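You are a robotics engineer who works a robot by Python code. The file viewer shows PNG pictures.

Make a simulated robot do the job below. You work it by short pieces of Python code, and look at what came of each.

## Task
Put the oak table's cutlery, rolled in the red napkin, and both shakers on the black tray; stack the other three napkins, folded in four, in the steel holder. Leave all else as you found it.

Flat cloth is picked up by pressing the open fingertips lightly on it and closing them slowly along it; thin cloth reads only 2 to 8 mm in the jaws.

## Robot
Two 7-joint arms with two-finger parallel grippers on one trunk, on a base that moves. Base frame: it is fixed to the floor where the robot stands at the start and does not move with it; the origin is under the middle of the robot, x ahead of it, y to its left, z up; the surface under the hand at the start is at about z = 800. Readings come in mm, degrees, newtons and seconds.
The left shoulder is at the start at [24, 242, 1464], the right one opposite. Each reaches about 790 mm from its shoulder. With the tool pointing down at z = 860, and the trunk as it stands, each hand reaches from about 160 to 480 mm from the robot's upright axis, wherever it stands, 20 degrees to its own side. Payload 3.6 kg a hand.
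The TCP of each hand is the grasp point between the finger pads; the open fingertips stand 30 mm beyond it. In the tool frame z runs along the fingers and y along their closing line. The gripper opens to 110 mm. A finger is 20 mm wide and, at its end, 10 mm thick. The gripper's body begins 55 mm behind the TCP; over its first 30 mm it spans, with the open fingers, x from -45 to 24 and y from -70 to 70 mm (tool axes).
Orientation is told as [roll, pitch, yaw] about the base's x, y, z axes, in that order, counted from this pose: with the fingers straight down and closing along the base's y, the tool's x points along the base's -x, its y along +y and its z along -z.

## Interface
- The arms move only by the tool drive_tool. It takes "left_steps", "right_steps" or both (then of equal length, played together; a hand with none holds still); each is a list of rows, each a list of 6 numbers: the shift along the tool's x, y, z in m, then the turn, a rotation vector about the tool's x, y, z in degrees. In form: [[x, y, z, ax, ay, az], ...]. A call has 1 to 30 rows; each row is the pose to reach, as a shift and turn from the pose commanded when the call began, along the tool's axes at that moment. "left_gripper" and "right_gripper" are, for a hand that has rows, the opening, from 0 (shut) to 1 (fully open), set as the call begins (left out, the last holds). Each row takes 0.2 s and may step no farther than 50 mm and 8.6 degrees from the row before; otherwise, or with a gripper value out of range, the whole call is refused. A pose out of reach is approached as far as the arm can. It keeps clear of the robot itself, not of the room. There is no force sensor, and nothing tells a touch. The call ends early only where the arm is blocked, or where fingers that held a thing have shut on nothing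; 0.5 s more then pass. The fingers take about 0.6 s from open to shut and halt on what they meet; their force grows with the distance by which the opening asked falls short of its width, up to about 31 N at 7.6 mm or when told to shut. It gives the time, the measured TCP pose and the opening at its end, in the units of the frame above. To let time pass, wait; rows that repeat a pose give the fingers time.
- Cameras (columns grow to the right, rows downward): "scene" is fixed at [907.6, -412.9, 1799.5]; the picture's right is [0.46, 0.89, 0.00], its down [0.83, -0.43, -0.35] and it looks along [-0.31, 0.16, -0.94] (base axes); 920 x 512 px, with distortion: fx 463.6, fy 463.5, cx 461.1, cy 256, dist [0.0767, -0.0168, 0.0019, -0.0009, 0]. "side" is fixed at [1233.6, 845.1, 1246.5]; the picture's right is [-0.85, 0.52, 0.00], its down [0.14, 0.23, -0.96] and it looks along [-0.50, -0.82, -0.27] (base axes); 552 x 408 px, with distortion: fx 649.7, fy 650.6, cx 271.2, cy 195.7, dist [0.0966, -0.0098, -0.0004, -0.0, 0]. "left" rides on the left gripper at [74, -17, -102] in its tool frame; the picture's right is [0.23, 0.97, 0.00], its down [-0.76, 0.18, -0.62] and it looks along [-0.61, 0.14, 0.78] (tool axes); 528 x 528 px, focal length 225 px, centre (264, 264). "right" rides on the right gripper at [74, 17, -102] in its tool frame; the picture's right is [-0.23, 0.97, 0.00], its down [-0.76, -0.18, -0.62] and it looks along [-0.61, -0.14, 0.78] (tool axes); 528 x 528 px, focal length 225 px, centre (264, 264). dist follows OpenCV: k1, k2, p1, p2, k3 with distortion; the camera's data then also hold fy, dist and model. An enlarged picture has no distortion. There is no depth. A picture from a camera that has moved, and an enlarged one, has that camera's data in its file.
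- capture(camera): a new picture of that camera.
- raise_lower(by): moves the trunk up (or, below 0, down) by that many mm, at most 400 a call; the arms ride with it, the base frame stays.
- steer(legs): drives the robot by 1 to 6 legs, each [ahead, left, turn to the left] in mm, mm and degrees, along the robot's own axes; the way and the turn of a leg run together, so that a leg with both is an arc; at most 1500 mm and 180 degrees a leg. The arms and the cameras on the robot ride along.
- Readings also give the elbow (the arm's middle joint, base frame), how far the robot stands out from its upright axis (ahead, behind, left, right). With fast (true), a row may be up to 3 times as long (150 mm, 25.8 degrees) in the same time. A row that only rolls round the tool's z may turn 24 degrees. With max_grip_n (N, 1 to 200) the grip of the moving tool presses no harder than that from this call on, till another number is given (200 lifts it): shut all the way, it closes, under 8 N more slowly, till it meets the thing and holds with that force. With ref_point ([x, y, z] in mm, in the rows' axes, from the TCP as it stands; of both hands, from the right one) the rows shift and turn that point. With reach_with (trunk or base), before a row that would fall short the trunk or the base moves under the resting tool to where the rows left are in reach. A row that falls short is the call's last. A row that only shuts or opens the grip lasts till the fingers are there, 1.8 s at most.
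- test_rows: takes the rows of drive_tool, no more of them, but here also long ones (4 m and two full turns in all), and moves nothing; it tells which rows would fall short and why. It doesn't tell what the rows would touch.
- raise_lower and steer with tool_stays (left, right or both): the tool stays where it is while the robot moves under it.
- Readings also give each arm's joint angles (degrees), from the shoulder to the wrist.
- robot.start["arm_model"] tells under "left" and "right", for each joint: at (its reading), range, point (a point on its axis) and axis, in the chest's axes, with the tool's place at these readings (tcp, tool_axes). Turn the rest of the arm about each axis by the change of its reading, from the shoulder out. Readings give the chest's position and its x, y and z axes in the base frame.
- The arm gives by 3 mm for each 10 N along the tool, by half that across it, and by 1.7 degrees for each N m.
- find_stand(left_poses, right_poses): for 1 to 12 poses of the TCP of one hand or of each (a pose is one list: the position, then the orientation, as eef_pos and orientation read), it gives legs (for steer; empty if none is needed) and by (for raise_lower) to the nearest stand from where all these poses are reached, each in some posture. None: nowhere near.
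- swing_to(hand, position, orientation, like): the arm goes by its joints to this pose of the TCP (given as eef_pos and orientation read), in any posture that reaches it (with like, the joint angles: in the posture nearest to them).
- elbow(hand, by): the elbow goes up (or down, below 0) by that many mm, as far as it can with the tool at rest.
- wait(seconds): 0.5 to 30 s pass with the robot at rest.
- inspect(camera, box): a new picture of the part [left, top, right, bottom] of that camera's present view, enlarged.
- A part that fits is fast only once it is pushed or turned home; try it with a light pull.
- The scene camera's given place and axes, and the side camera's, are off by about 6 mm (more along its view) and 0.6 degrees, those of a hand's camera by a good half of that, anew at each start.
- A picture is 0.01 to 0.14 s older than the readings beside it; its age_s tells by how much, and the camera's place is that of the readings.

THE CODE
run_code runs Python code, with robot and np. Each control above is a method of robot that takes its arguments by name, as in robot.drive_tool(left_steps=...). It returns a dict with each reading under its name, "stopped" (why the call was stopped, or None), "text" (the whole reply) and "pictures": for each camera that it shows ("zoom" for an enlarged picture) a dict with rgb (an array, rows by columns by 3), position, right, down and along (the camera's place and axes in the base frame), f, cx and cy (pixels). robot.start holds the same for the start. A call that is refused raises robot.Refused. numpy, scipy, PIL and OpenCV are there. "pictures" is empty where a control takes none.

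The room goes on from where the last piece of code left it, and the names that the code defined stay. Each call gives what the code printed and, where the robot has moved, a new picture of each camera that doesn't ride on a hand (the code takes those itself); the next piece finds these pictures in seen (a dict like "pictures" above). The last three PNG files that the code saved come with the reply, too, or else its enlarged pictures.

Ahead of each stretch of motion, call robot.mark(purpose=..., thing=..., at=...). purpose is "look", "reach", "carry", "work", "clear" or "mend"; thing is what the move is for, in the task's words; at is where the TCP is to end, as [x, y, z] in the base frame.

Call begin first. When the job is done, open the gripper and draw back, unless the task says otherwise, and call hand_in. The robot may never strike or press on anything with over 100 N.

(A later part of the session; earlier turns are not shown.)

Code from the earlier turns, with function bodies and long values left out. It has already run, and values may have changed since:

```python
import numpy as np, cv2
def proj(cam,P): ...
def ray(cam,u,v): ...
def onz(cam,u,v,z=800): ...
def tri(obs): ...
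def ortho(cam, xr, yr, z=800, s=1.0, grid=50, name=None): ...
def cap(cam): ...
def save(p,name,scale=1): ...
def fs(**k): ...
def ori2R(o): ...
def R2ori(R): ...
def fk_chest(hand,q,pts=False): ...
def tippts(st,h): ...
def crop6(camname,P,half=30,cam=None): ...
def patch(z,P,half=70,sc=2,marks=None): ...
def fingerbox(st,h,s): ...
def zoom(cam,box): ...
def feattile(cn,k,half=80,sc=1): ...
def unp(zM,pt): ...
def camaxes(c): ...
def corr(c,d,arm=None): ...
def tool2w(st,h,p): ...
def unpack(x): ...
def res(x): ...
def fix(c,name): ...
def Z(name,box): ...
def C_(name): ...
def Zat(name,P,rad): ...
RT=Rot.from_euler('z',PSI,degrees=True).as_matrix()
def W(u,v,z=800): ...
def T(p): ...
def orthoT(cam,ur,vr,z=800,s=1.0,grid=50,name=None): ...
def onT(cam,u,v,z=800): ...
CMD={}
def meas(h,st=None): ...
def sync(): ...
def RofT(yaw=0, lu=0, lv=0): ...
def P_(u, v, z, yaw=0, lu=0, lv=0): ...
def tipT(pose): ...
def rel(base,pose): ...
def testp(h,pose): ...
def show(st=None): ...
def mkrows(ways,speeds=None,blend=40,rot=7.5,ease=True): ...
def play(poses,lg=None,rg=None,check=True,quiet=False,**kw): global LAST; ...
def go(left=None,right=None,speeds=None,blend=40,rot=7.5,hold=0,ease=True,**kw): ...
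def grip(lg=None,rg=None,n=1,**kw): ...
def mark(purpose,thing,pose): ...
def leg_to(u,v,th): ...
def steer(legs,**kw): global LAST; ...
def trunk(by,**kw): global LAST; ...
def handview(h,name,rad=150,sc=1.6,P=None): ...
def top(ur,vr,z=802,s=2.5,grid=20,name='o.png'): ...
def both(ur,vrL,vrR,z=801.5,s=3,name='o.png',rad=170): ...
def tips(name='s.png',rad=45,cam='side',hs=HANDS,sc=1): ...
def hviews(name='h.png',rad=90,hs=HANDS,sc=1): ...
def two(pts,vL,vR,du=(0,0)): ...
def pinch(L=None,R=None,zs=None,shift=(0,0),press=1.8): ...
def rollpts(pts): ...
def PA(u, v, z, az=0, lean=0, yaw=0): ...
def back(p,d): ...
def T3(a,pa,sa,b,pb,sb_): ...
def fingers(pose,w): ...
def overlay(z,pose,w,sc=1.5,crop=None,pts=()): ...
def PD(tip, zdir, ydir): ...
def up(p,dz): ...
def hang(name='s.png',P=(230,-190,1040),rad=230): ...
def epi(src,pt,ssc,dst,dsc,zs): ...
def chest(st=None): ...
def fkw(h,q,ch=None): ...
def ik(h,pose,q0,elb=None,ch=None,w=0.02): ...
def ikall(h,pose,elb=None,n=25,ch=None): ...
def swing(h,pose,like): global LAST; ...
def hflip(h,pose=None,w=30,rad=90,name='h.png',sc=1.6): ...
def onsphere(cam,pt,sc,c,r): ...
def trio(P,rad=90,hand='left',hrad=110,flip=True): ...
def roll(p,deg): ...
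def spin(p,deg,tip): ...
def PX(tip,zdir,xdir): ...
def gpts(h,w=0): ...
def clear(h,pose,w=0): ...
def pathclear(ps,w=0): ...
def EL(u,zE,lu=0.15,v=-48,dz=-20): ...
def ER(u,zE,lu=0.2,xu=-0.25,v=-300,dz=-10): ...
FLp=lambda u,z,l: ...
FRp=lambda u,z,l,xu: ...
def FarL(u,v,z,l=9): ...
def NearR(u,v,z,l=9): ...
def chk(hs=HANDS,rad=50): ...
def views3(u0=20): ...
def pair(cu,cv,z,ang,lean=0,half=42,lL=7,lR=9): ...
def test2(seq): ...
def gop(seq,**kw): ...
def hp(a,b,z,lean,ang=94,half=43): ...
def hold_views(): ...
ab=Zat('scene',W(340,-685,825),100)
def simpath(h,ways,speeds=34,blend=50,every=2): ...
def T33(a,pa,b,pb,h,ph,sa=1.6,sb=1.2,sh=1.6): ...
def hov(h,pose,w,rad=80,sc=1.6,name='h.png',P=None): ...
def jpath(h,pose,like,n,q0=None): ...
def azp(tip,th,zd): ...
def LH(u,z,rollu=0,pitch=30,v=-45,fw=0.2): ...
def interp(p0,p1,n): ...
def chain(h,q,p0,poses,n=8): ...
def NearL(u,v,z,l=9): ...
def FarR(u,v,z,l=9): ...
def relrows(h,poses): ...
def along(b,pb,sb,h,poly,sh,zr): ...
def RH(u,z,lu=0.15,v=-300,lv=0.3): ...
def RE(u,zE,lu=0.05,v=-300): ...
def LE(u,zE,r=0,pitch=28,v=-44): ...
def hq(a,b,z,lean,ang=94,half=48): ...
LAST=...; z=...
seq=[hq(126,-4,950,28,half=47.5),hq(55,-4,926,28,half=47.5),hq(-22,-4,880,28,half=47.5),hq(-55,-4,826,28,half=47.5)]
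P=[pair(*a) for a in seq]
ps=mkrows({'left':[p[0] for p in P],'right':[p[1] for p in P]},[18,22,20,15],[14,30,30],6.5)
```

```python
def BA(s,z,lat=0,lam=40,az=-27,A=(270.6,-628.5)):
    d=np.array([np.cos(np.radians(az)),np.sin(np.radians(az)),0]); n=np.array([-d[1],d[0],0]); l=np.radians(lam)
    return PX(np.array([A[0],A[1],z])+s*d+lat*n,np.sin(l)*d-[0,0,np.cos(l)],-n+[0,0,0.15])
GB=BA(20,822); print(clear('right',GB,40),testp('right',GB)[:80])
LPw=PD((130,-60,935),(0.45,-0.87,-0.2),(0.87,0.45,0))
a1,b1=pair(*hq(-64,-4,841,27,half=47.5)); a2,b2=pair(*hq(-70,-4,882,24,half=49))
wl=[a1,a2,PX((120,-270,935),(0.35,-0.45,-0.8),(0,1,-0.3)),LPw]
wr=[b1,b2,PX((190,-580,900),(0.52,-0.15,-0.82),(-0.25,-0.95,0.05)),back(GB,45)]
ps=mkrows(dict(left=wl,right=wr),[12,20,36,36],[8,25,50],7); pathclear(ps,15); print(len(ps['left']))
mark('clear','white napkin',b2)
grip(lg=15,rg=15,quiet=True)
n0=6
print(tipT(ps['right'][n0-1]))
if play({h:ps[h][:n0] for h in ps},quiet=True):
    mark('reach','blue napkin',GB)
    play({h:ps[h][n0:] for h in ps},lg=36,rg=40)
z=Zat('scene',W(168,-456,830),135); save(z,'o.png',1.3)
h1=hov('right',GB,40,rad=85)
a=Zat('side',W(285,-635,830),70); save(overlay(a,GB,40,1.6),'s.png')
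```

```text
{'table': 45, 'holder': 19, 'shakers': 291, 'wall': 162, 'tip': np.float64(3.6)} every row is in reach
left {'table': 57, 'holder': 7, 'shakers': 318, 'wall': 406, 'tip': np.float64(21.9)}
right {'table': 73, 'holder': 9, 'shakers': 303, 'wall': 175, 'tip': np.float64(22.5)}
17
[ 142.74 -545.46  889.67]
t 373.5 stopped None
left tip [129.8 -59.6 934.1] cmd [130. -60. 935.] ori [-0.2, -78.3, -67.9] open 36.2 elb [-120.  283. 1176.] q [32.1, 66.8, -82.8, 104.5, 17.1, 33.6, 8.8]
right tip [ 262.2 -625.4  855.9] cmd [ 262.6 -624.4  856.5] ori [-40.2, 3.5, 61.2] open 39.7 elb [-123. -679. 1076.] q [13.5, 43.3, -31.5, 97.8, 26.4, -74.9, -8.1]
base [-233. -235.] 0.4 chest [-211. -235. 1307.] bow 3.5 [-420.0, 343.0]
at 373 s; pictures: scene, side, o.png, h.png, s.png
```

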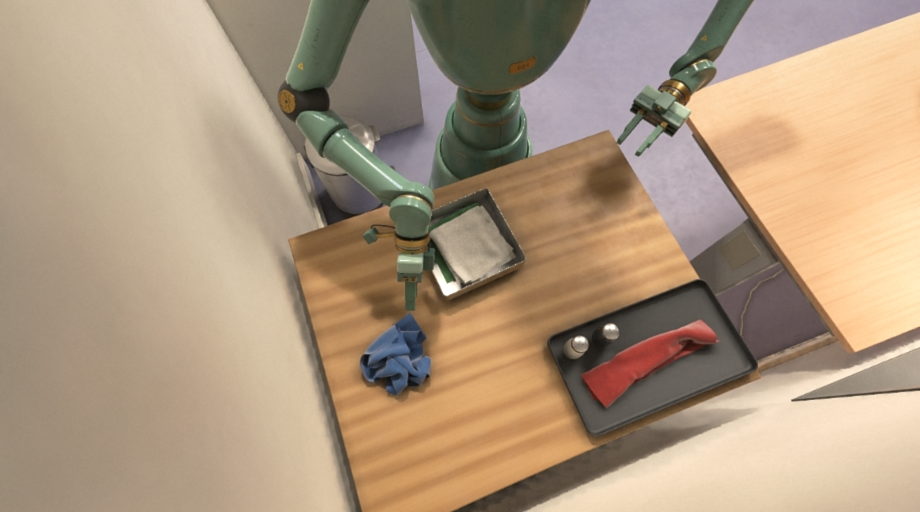

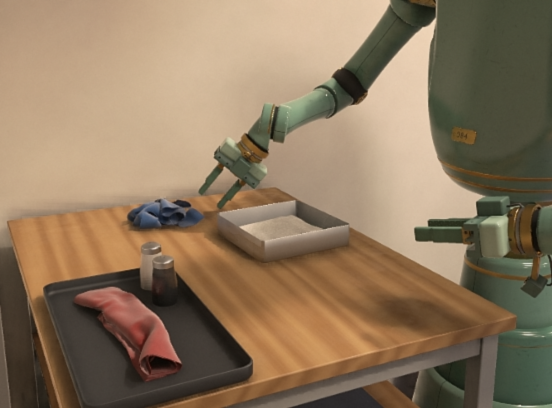

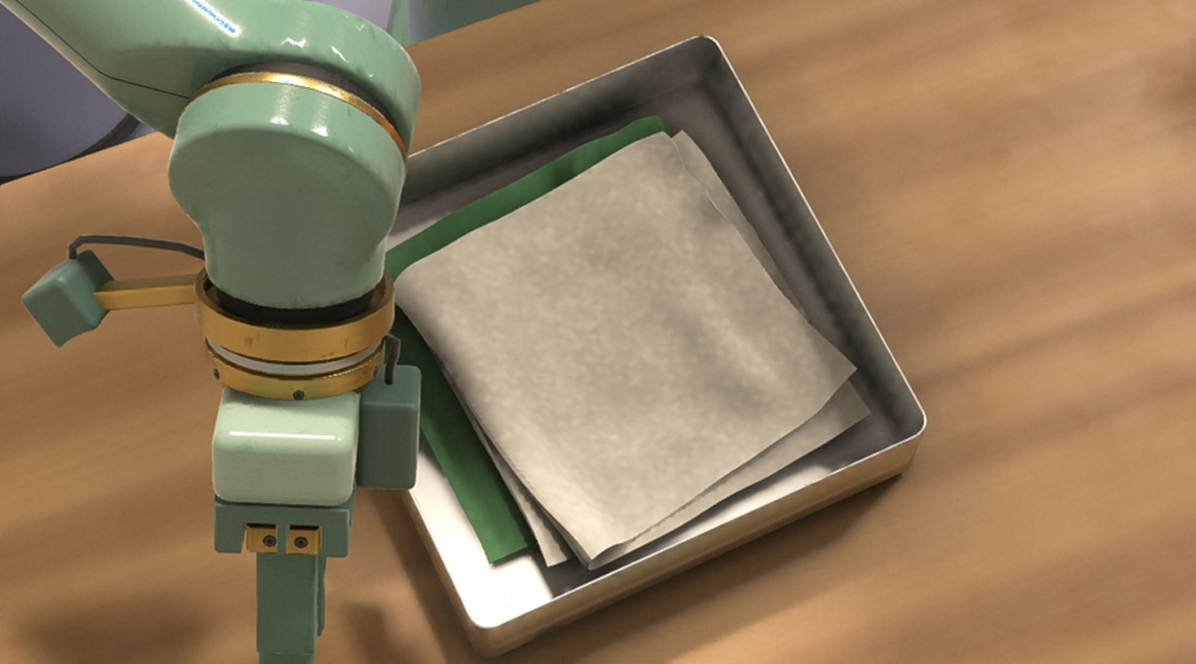

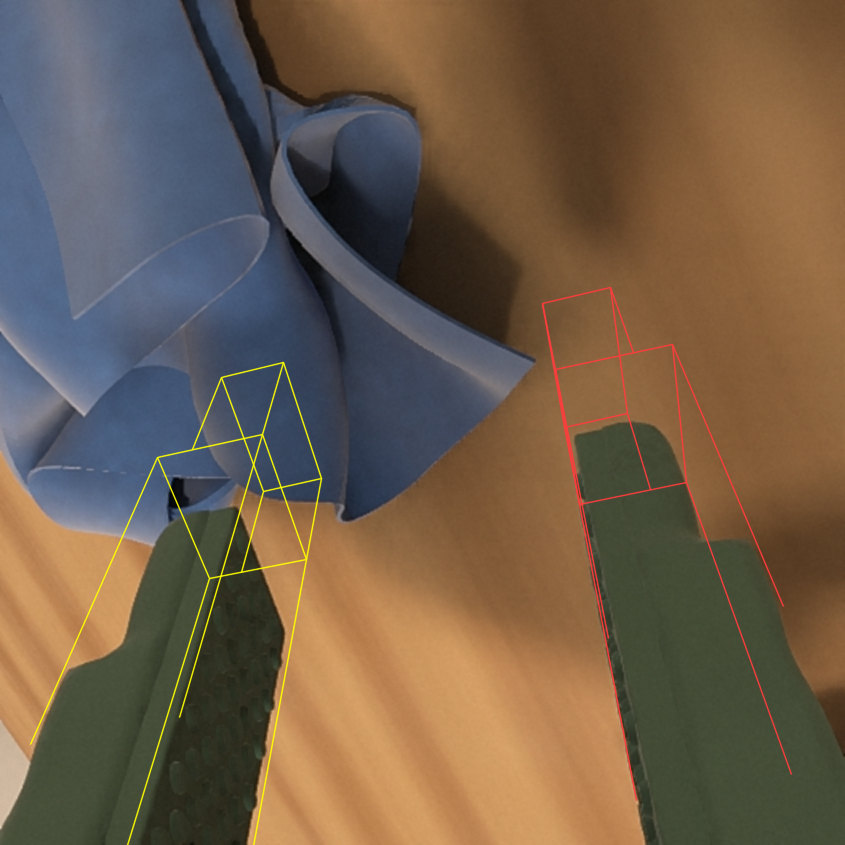

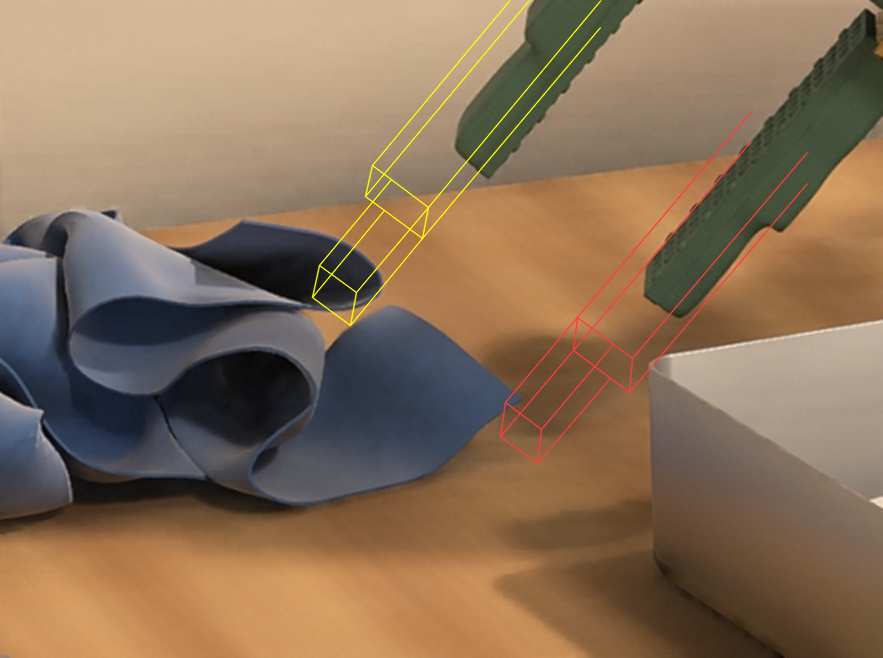

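```python
print(T3(a,(522,401),1.6,h1,(535,360),1.6),T3(ab,(871,82),1.6,h1,(535,360),1.6),T3(ab,(871,82),1.6,a,(522,401),1.6))
def tool(pose,Pt): return (pose[1].T@(W(*Pt)-pose[0])).round(1)
for Pt in[T3(a,(522,401),1.6,h1,(535,360),1.6)[0],T3(ab,(871,82),1.6,h1,(535,360),1.6)[0],onT(h1,535/1.6,360/1.6,812)]: print(Pt,tool(GB,Pt))
save(overlay(a,CMD['right'],40,1.6),'s.png')
b=Zat('scene',W(280,-632,825),50); save(overlay(b,CMD['right'],40,1.2),'o.png')
```

```text
(array([ 270.4, -634.1,  813.4]), 2.0) (array([ 271.2, -631.7,  814.9]), 3.3) (array([ 270.7, -628.5,  813.9]), 0.1)
[ 270.4 -634.1  813.4] [ 3.2 19.4 25.3]
[ 271.2 -631.7  814.9] [ 0.8 18.5 23.9]
[ 274.15 -634.65  812.  ] [ 2.2 17.5 28.6]
at 373 s; pictures: s.png, o.png
```

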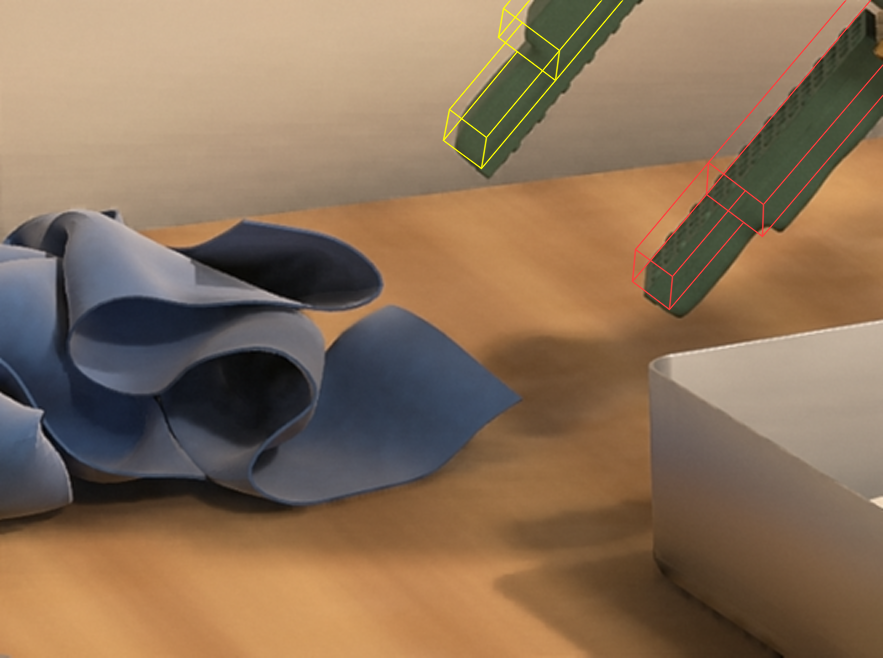

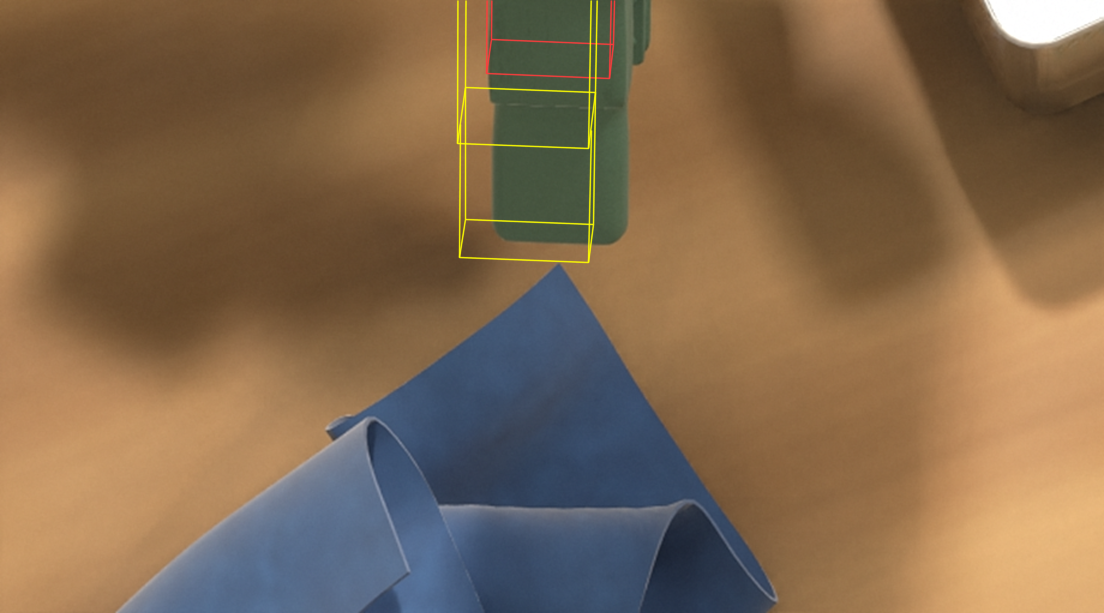

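```python
GB=BA(20,822,-2.5); GB2=BA(28,820,-3.5)
go(right=[GB],speeds=14,quiet=True)
a1=Z('right',[190,150,330,290])['rgb']
play({'right':interp(GB,GB2,3)},rg=0,max_grip_n=200)
b1=Z('right',[190,150,330,290])['rgb']; save(np.hstack([a1,b1]),'h.png',1.3)
a=Zat('side',W(285,-635,830),55); save(a,'s.png',1.4)
b=Zat('scene',W(290,-638,825),45); save(b,'o.png',1.1)
```

```text
t 375.6 stopped None
left tip [130.1 -59.9 934.2] cmd [130. -60. 935.] ori [0.0, -78.2, -68.0] open 36.2 elb [-120.  283. 1176.] q [32.1, 66.8, -82.8, 104.6, 17.2, 33.4, 8.7]
right tip [ 293.2 -645.   819.6] cmd [ 294.  -644.3  820. ] ori [-40.1, 3.5, 61.1] open 1.6 elb [ -98. -663. 1071.] q [19.4, 39.8, -34.6, 82.8, 23.2, -63.7, -13.8]
base [-233. -235.] 0.4 chest [-211. -235. 1307.] bow 3.5 [-420.0, 343.0]
at 376 s; pictures: scene, side, h.png, s.png, o.png
```

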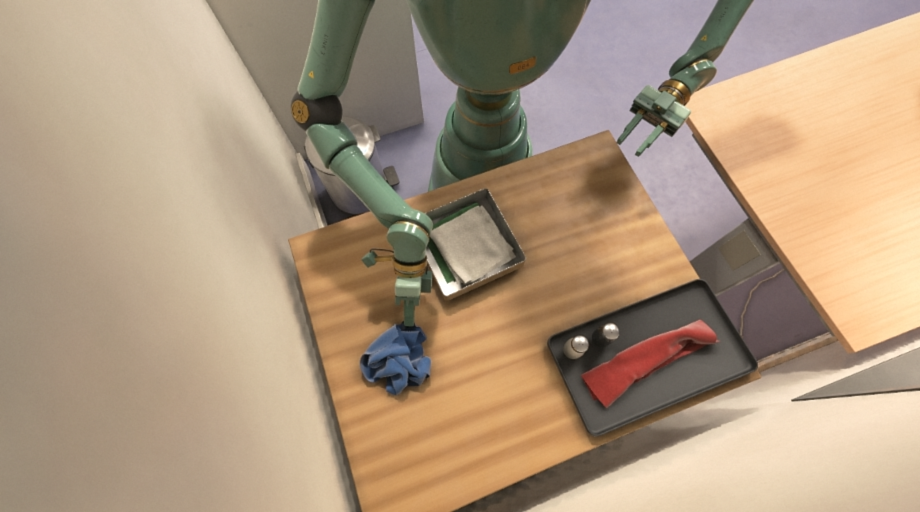

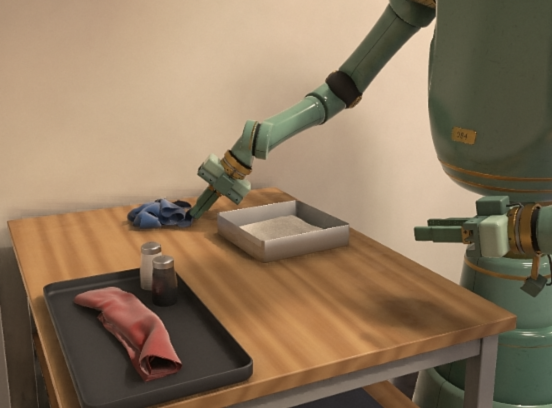

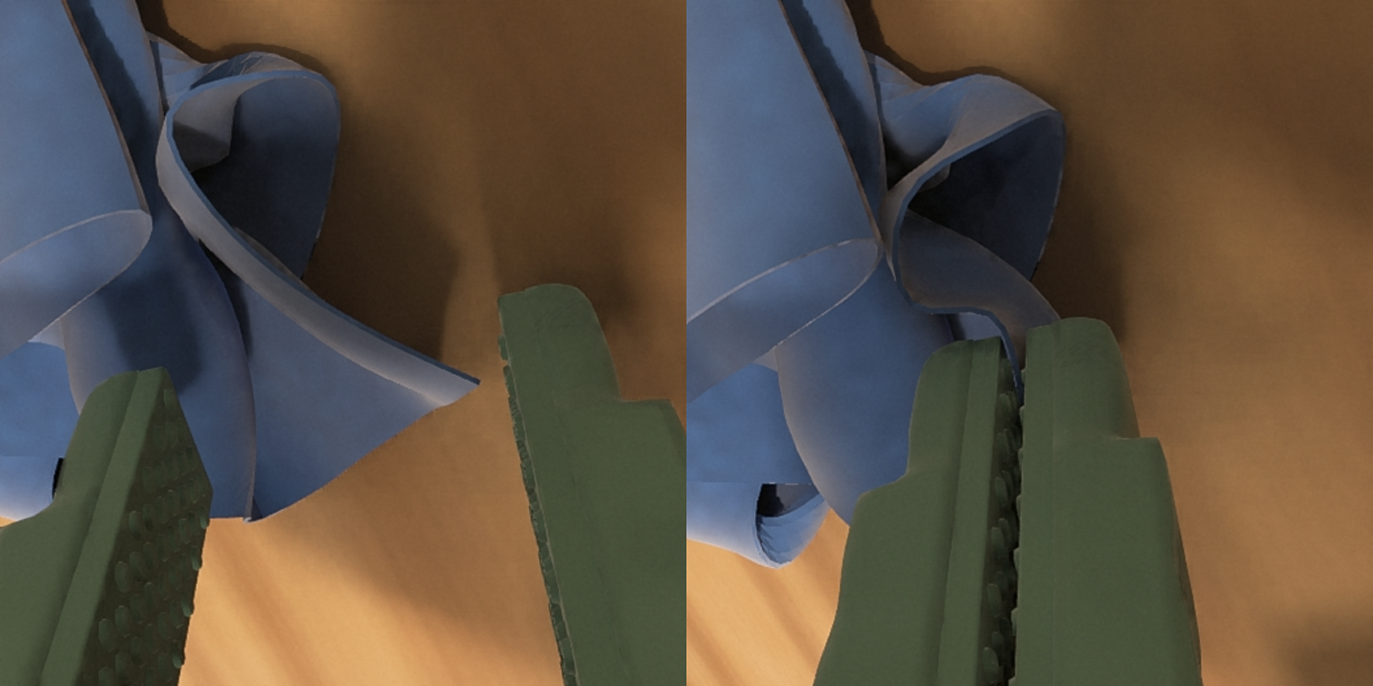

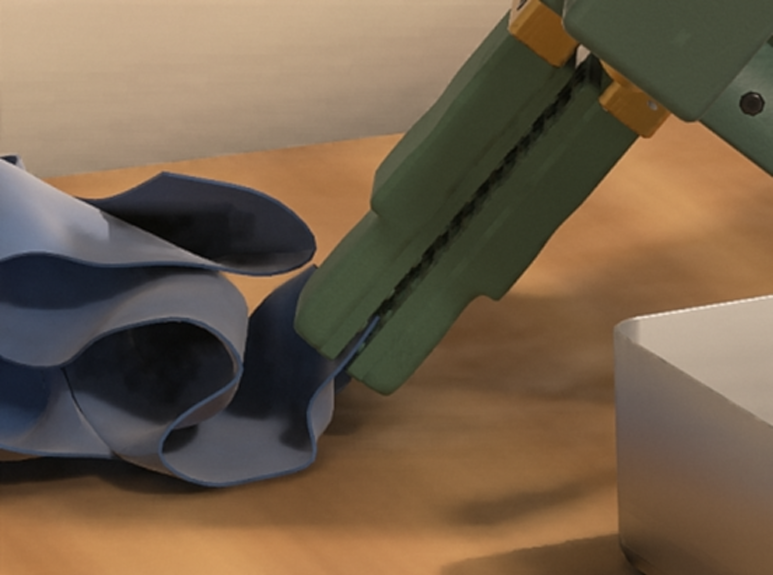

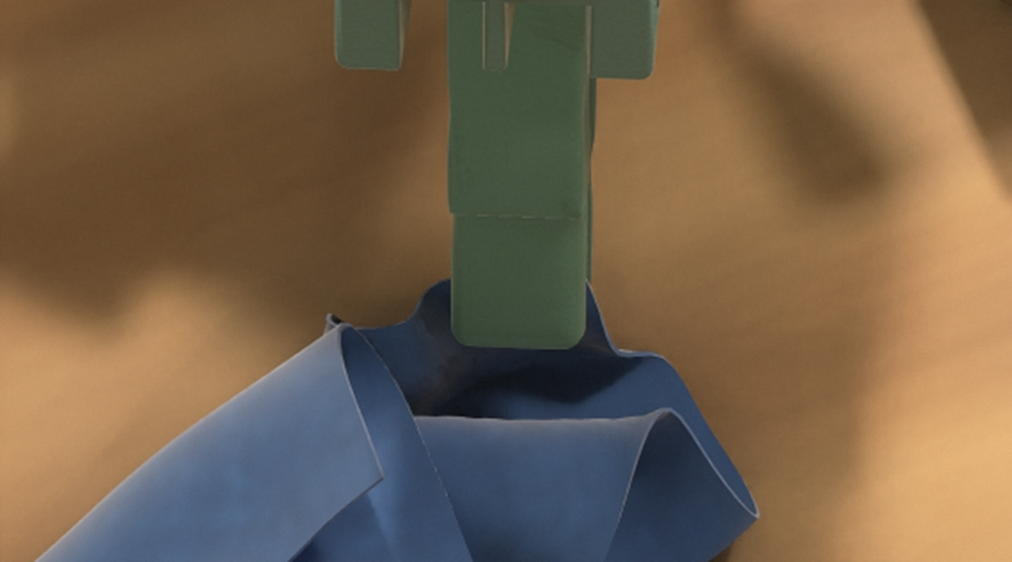

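```python
B1=PX((310,-655,1070),(0.4,-0.1,-0.9),(-0.3,-0.95,0)); B2=PX((285,-610,1275),(0.2,0.1,-0.97),(-0.1,-1,0))
mark('work','blue napkin',B2)
trunk(100)
ps=simpath('right',[B1,B2],32,60,every=3)
if min(ik('right',p,np.array(LAST['right_joint angles']))[2][1] for p in ps['right'])>-786:
    play(ps)
    LAST=robot.wait(seconds=1.5)
    a=Zat('side',W(285,-610,1030),220); save(a,'s.png',1.6)
    b=Zat('scene',W(285,-620,1000),190); save(b,'o.png',1.3)
    h1=handview('right','h.png',rad=160,sc=1.6)
```

```text
t 377.4 stopped None
left tip [ 129.9  -59.6 1033.7] cmd [ 129.9  -59.6 1033.7] ori [-0.4, -78.2, -67.9] open 36.2 elb [-145.  276. 1259.] q [20.6, 64.1, -68.8, 102.0, 1.9, 32.2, 23.3]
right tip [ 293.5 -645.   918.6] cmd [ 293.5 -645.   918.6] ori [-40.1, 3.5, 61.2] open 1.6 elb [-106. -645. 1162.] q [17.6, 35.4, -29.8, 78.8, 22.0, -62.6, -19.9]
base [-233. -235.] 0.4 chest [-225. -235. 1407.] bow 1.1 [-520.0, 243.0]
[ 295. -646.  932.] 0.0 [-103. -651. 1167.] [ 18.4  36.7 -29.3  80.7  26.7 -65.4 -21.6]
[ 305. -652. 1021.] 0.0 [ -80. -680. 1204.] [ 26.2  43.  -25.1  88.1  54.8 -85.5 -27.6]
[ 305. -645. 1112.] 0.0 [ -49. -694. 1243.] [  37.6   46.5  -23.8   90.3   79.1 -107.   -25.2]
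[ 294. -626. 1202.] 0.0 [ -21. -704. 1294.] [  52.4   49.5  -28.7   90.5  103.8 -126.6  -16. ]
[ 285. -610. 1275.] 0.0 [   0. -706. 1347.] [  68.5   50.9  -38.    86.   125.  -139.4   -7.8]
t 380.7 stopped None
left tip [ 129.5  -60.2 1034.3] cmd [ 129.9  -59.6 1033.7] ori [-0.3, -78.2, -68.1] open 36.2 elb [-145.  276. 1259.] q [20.7, 64.2, -68.7, 102.3, 2.0, 32.1, 23.4]
right tip [ 285.  -611.7 1276.5] cmd [ 285. -610. 1275.] ori [-11.0, -6.9, 79.6] open 1.6 elb [   1. -705. 1346.] q [68.5, 50.6, -37.2, 85.8, 125.8, -140.8, -6.9]
base [-233. -235.] 0.4 chest [-225. -235. 1407.] bow 1.1 [-520.0, 243.0]
at 384 s; pictures: scene, side, s.png, o.png, h.png
```

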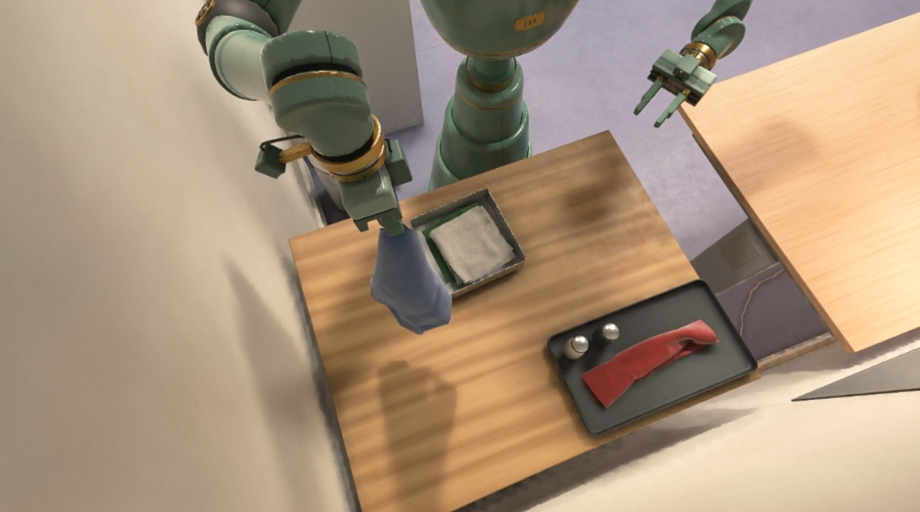

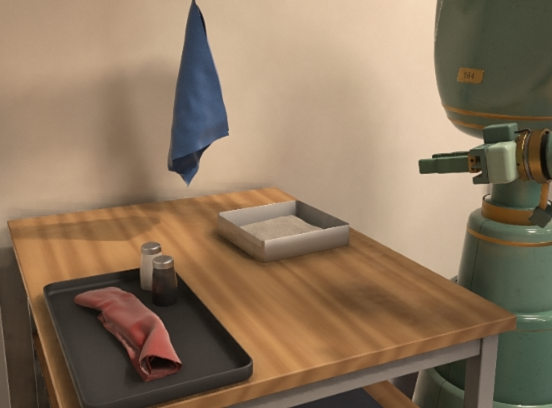

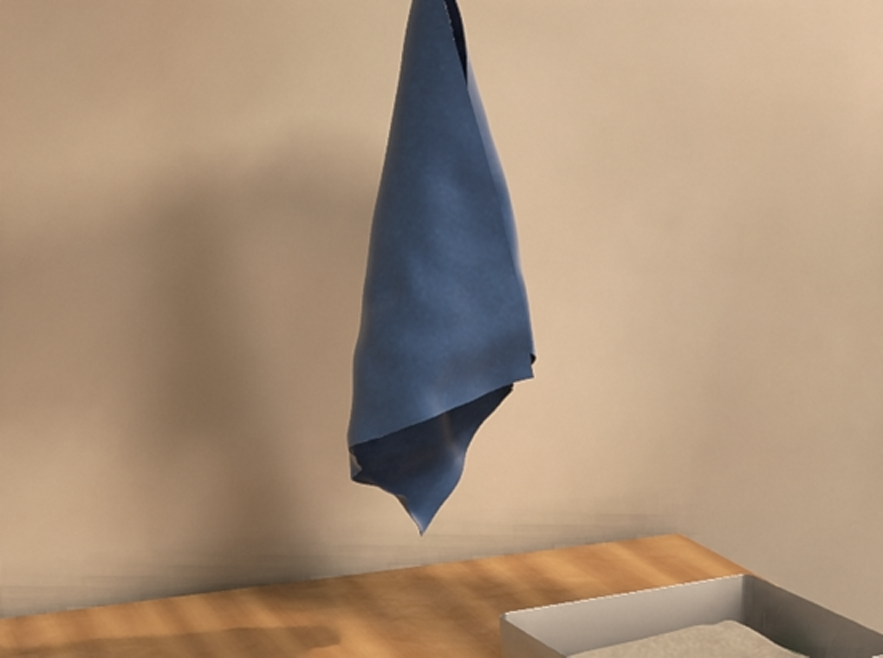

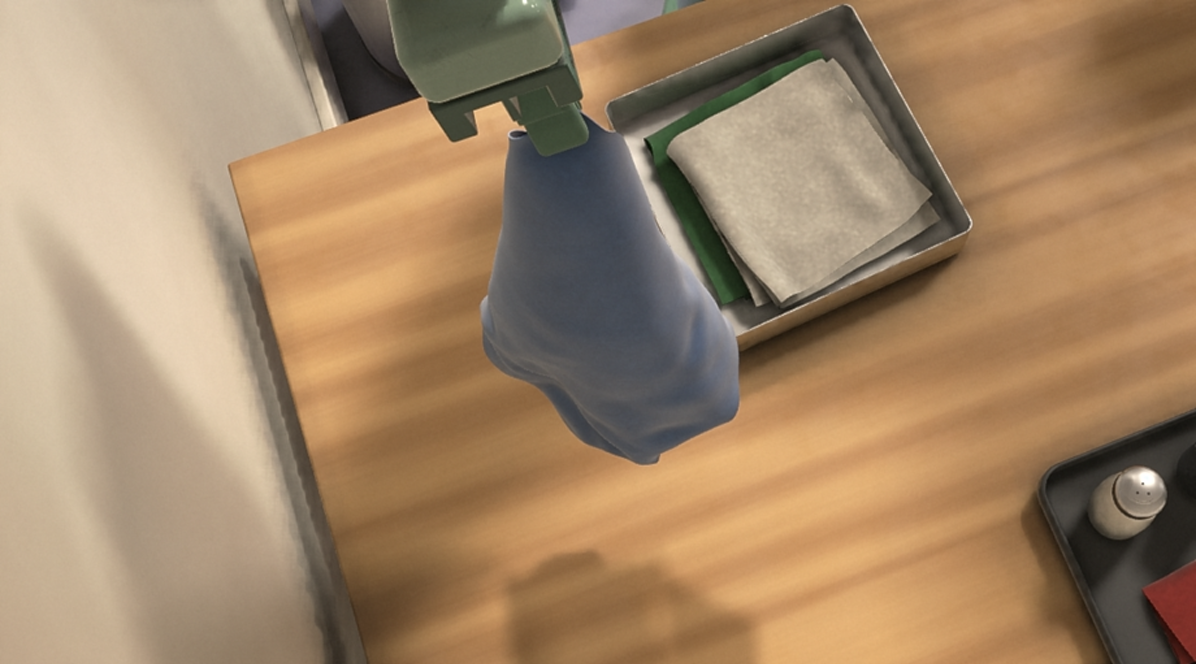

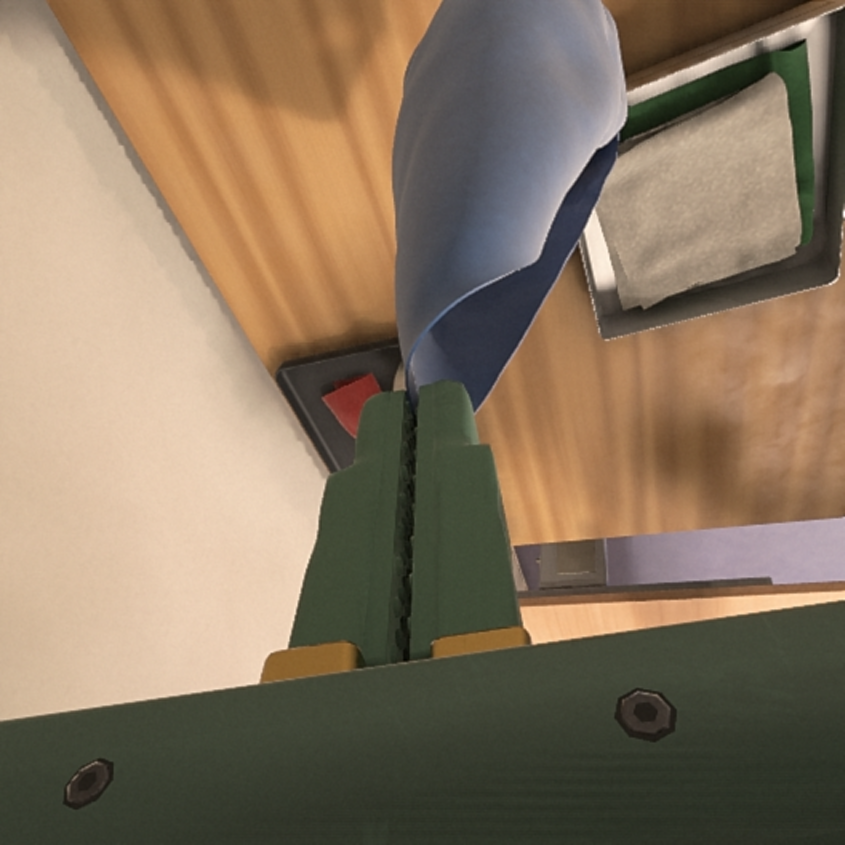

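```python
c=C_('left'); u,v=proj(c,W(270,-610,1020)); h2=Z('left',[u-45,v-45,u+45,v+45]); save(h2,'h.png',1.6)
a2=Zat('side',W(270,-610,1000),80); save(a2,'s.png',1.6)
h3=Z('right',[200,0,380,180]); save(h3,'o.png',1.6)
```

```text
at 386 s; pictures: h.png, s.png, o.png
```

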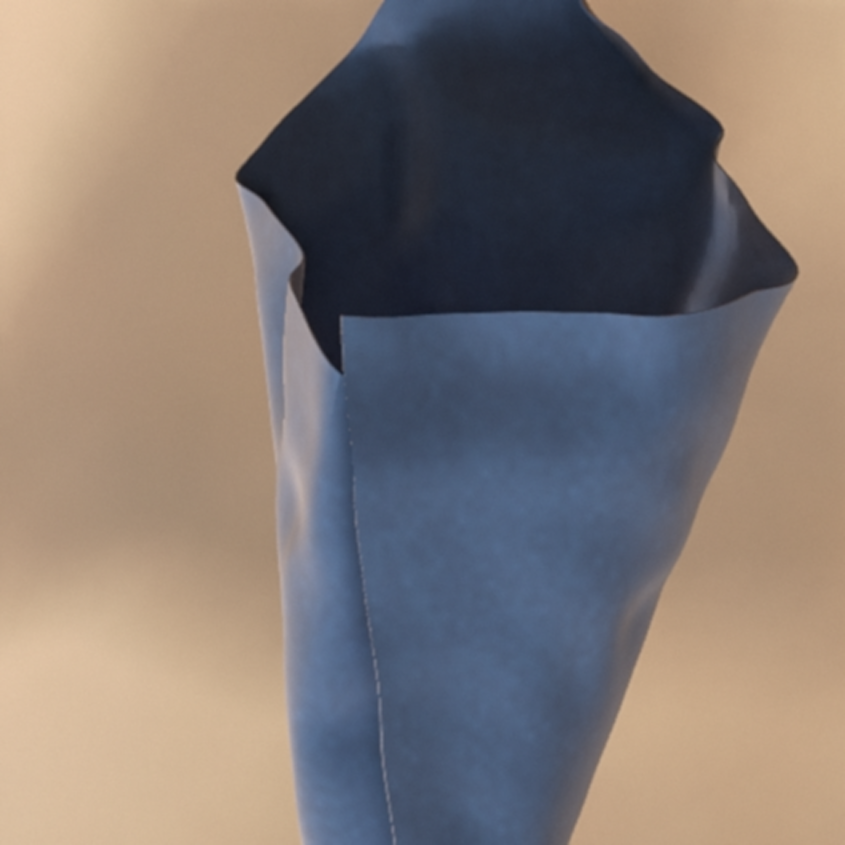

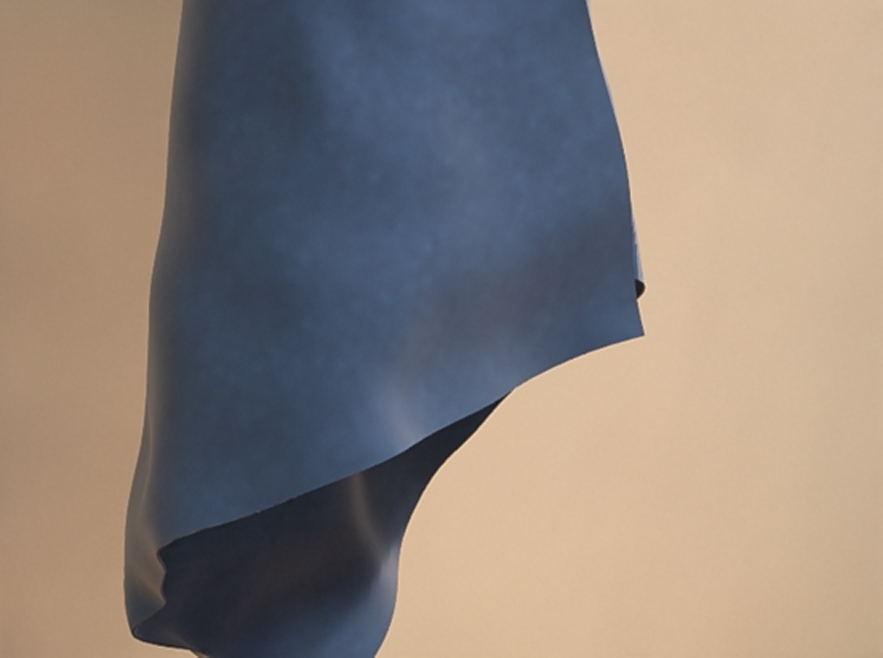

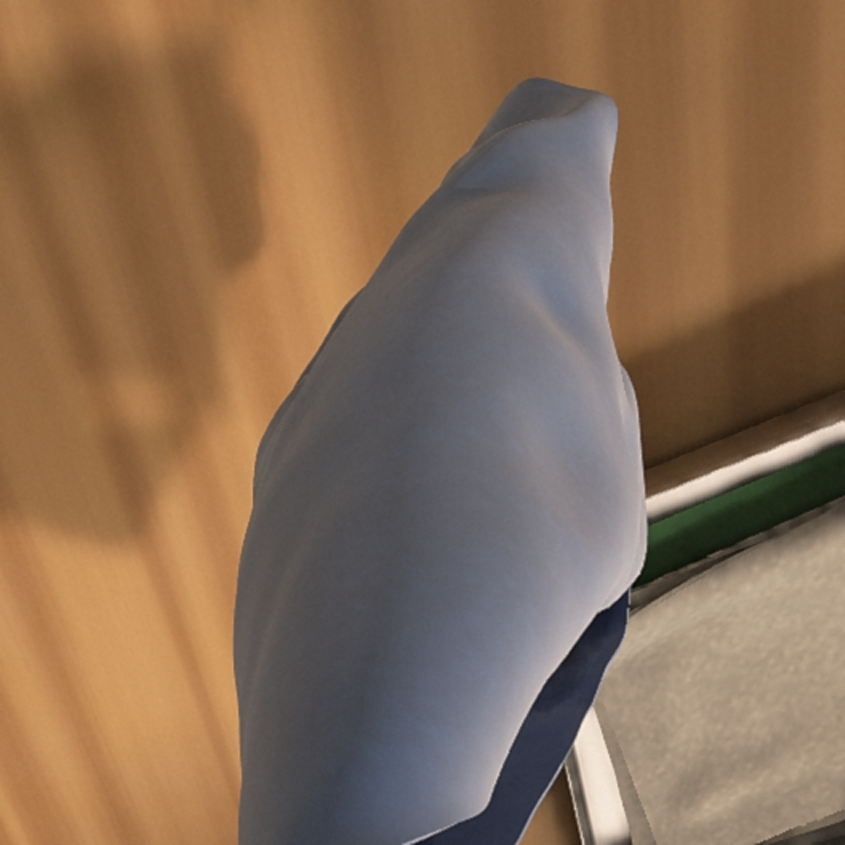

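```python
print('K',T3(a2,(645,335),1.6,h2,(342,316),1.6))
lowh=[(342,316),(450,313),(560,312),(680,314),(740,298),(795,278)]
for p in[(580,355),(515,388),(420,442),(300,495),(165,545)]: print('low',along(a2,p,1.6,h2,lowh,1.6,(940,1060)))
print('other',T3(a2,(644,290),1.6,h2,(290,280),1.6),T3(a2,(644,290),1.6,h2,(330,362),1.6))
oth=[(238,180),(275,215),(302,255),(290,280),(310,330),(343,375)]
for p in[(644,290),(637,298),(505,398),(470,435),(430,480)]: print(p,along(a2,p,1.6,h2,oth,1.6,(940,1060)))
print(T3(a,(422,535),1.6,b,(657,462),1.3))
```

```text
K (array([ 231.9, -572.7,  999.5]), 1.5)
low (array([ 244.5, -582.7,  995.5]), np.float64(1.8))
low (array([ 264.4, -574.8,  990.5]), np.float64(0.4))
low (array([ 293.7, -561.2,  982.5]), np.float64(1.0))
low (array([ 325.8, -555. ,  974. ]), np.float64(0.2))
low (array([ 354.4, -569.6,  962. ]), np.float64(1.6))
other (array([ 223. , -598.4, 1000. ]), 7.3) (array([ 230.7, -575.4, 1010.5]), 1.0)
(644, 290) (array([ 232.7, -569.8, 1012.5]), np.float64(3.1))
(637, 298) (array([ 232. , -576.1, 1009.5]), np.float64(0.5))
(505, 398) (array([ 229.9, -674.6,  967.5]), np.float64(13.2))
(470, 435) (array([ 237. , -682.3,  957. ]), np.float64(53.7))
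(430, 480) (array([ 245.7, -689.6,  944.5]), np.float64(102.3))
(array([ 323.7, -607.7,  887.2]), 19.0)
at 386 s; pictures: none, as the robot has not moved
```

```python
B3=PX((245,-290,1280),(0.42,-0.40,-0.81),(0.72,-0.42,0.55)); print((RT.T@B3[1]).round(2))
ps=simpath('right',[B3],30,60,every=3); print(testp('right',B3))
```

```text
[[ 0.71 -0.56  0.42]
 [-0.41 -0.82 -0.4 ]
 [ 0.57  0.11 -0.81]]
[ 283. -598. 1275.] 0.0 [   4. -702. 1345.] [  68.7   49.8  -38.7   88.   125.6 -141.5   -6.1]
[ 272. -518. 1275.] 0.0 [  34. -674. 1358.] [  75.3   43.5  -51.7   97.9  128.4 -148.1    0.4]
[ 261. -437. 1276.] 0.0 [  70. -625. 1383.] [  83.8   33.5  -66.   101.6  131.7 -153.9    5.1]
[ 252. -356. 1278.] 0.0 [  99. -554. 1411.] [  90.9   19.8  -77.8   99.3  134.6 -158.4    5.9]
[ 245. -290. 1280.] 0.0 [ 108. -486. 1427.] [  94.4    7.3  -84.1   93.7  136.  -162.     2.9]
every row is in reach
at 386 s; pictures: scene, side
```

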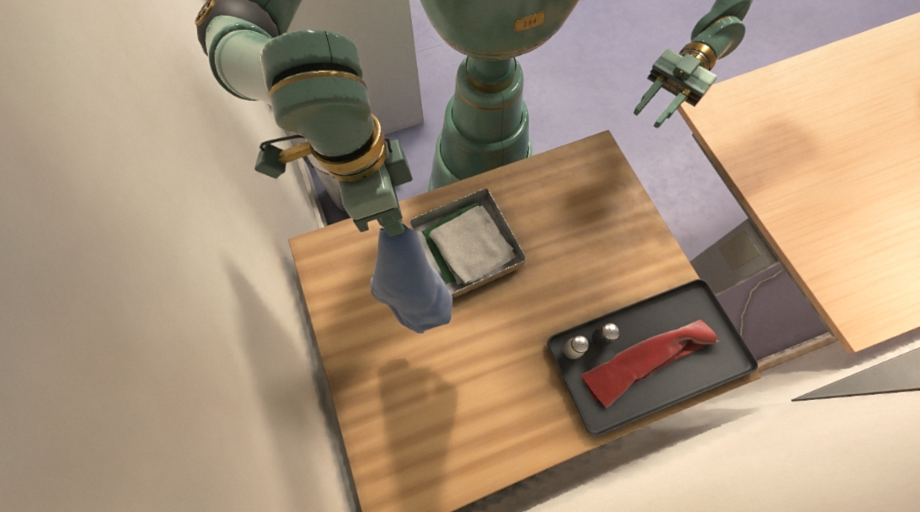

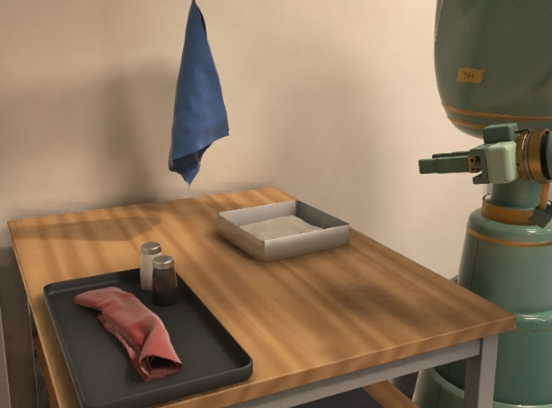

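```python
B3=PX((245,-295,1268),(0.47,-0.29,-0.83),(0.76,-0.36,0.55)); print((RT.T@B3[1]).round(2))
ps=simpath('right',[B3],30,60,every=20)
mark('work','blue napkin',B3)
play(ps)
LAST=robot.wait(seconds=3)
a,b,h1=trio((230,-280,1010),120,hand='left',hrad=110)
```

```text
[[ 0.75 -0.46  0.47]
 [-0.36 -0.89 -0.29]
 [ 0.55  0.05 -0.83]]
[ 283. -598. 1275.] 0.0 [   4. -702. 1344.] [  68.4   49.8  -38.3   88.1  125.3 -141.3   -6.6]
[ 245. -295. 1268.] 0.0 [ 106. -511. 1387.] [  86.4   11.8  -76.5  101.2  127.5 -162.    -4.1]
t 389.1 stopped None
left tip [ 129.5  -60.1 1034.3] cmd [ 129.9  -59.6 1033.7] ori [-0.3, -78.2, -68.1] open 36.2 elb [-145.  276. 1259.] q [20.7, 64.2, -68.7, 102.3, 2.0, 32.1, 23.4]
right tip [ 244.7 -295.3 1269.4] cmd [ 245. -295. 1268.] ori [3.1, 33.3, 148.6] open 1.6 elb [ 104. -519. 1436.] q [96.5, 13.4, -87.3, 101.6, 118.6, -138.8, -17.6]
base [-233. -235.] 0.4 chest [-225. -235. 1407.] bow 1.1 [-520.0, 243.0]
at 393 s; pictures: scene, side, s.png, o.png, h.png
```

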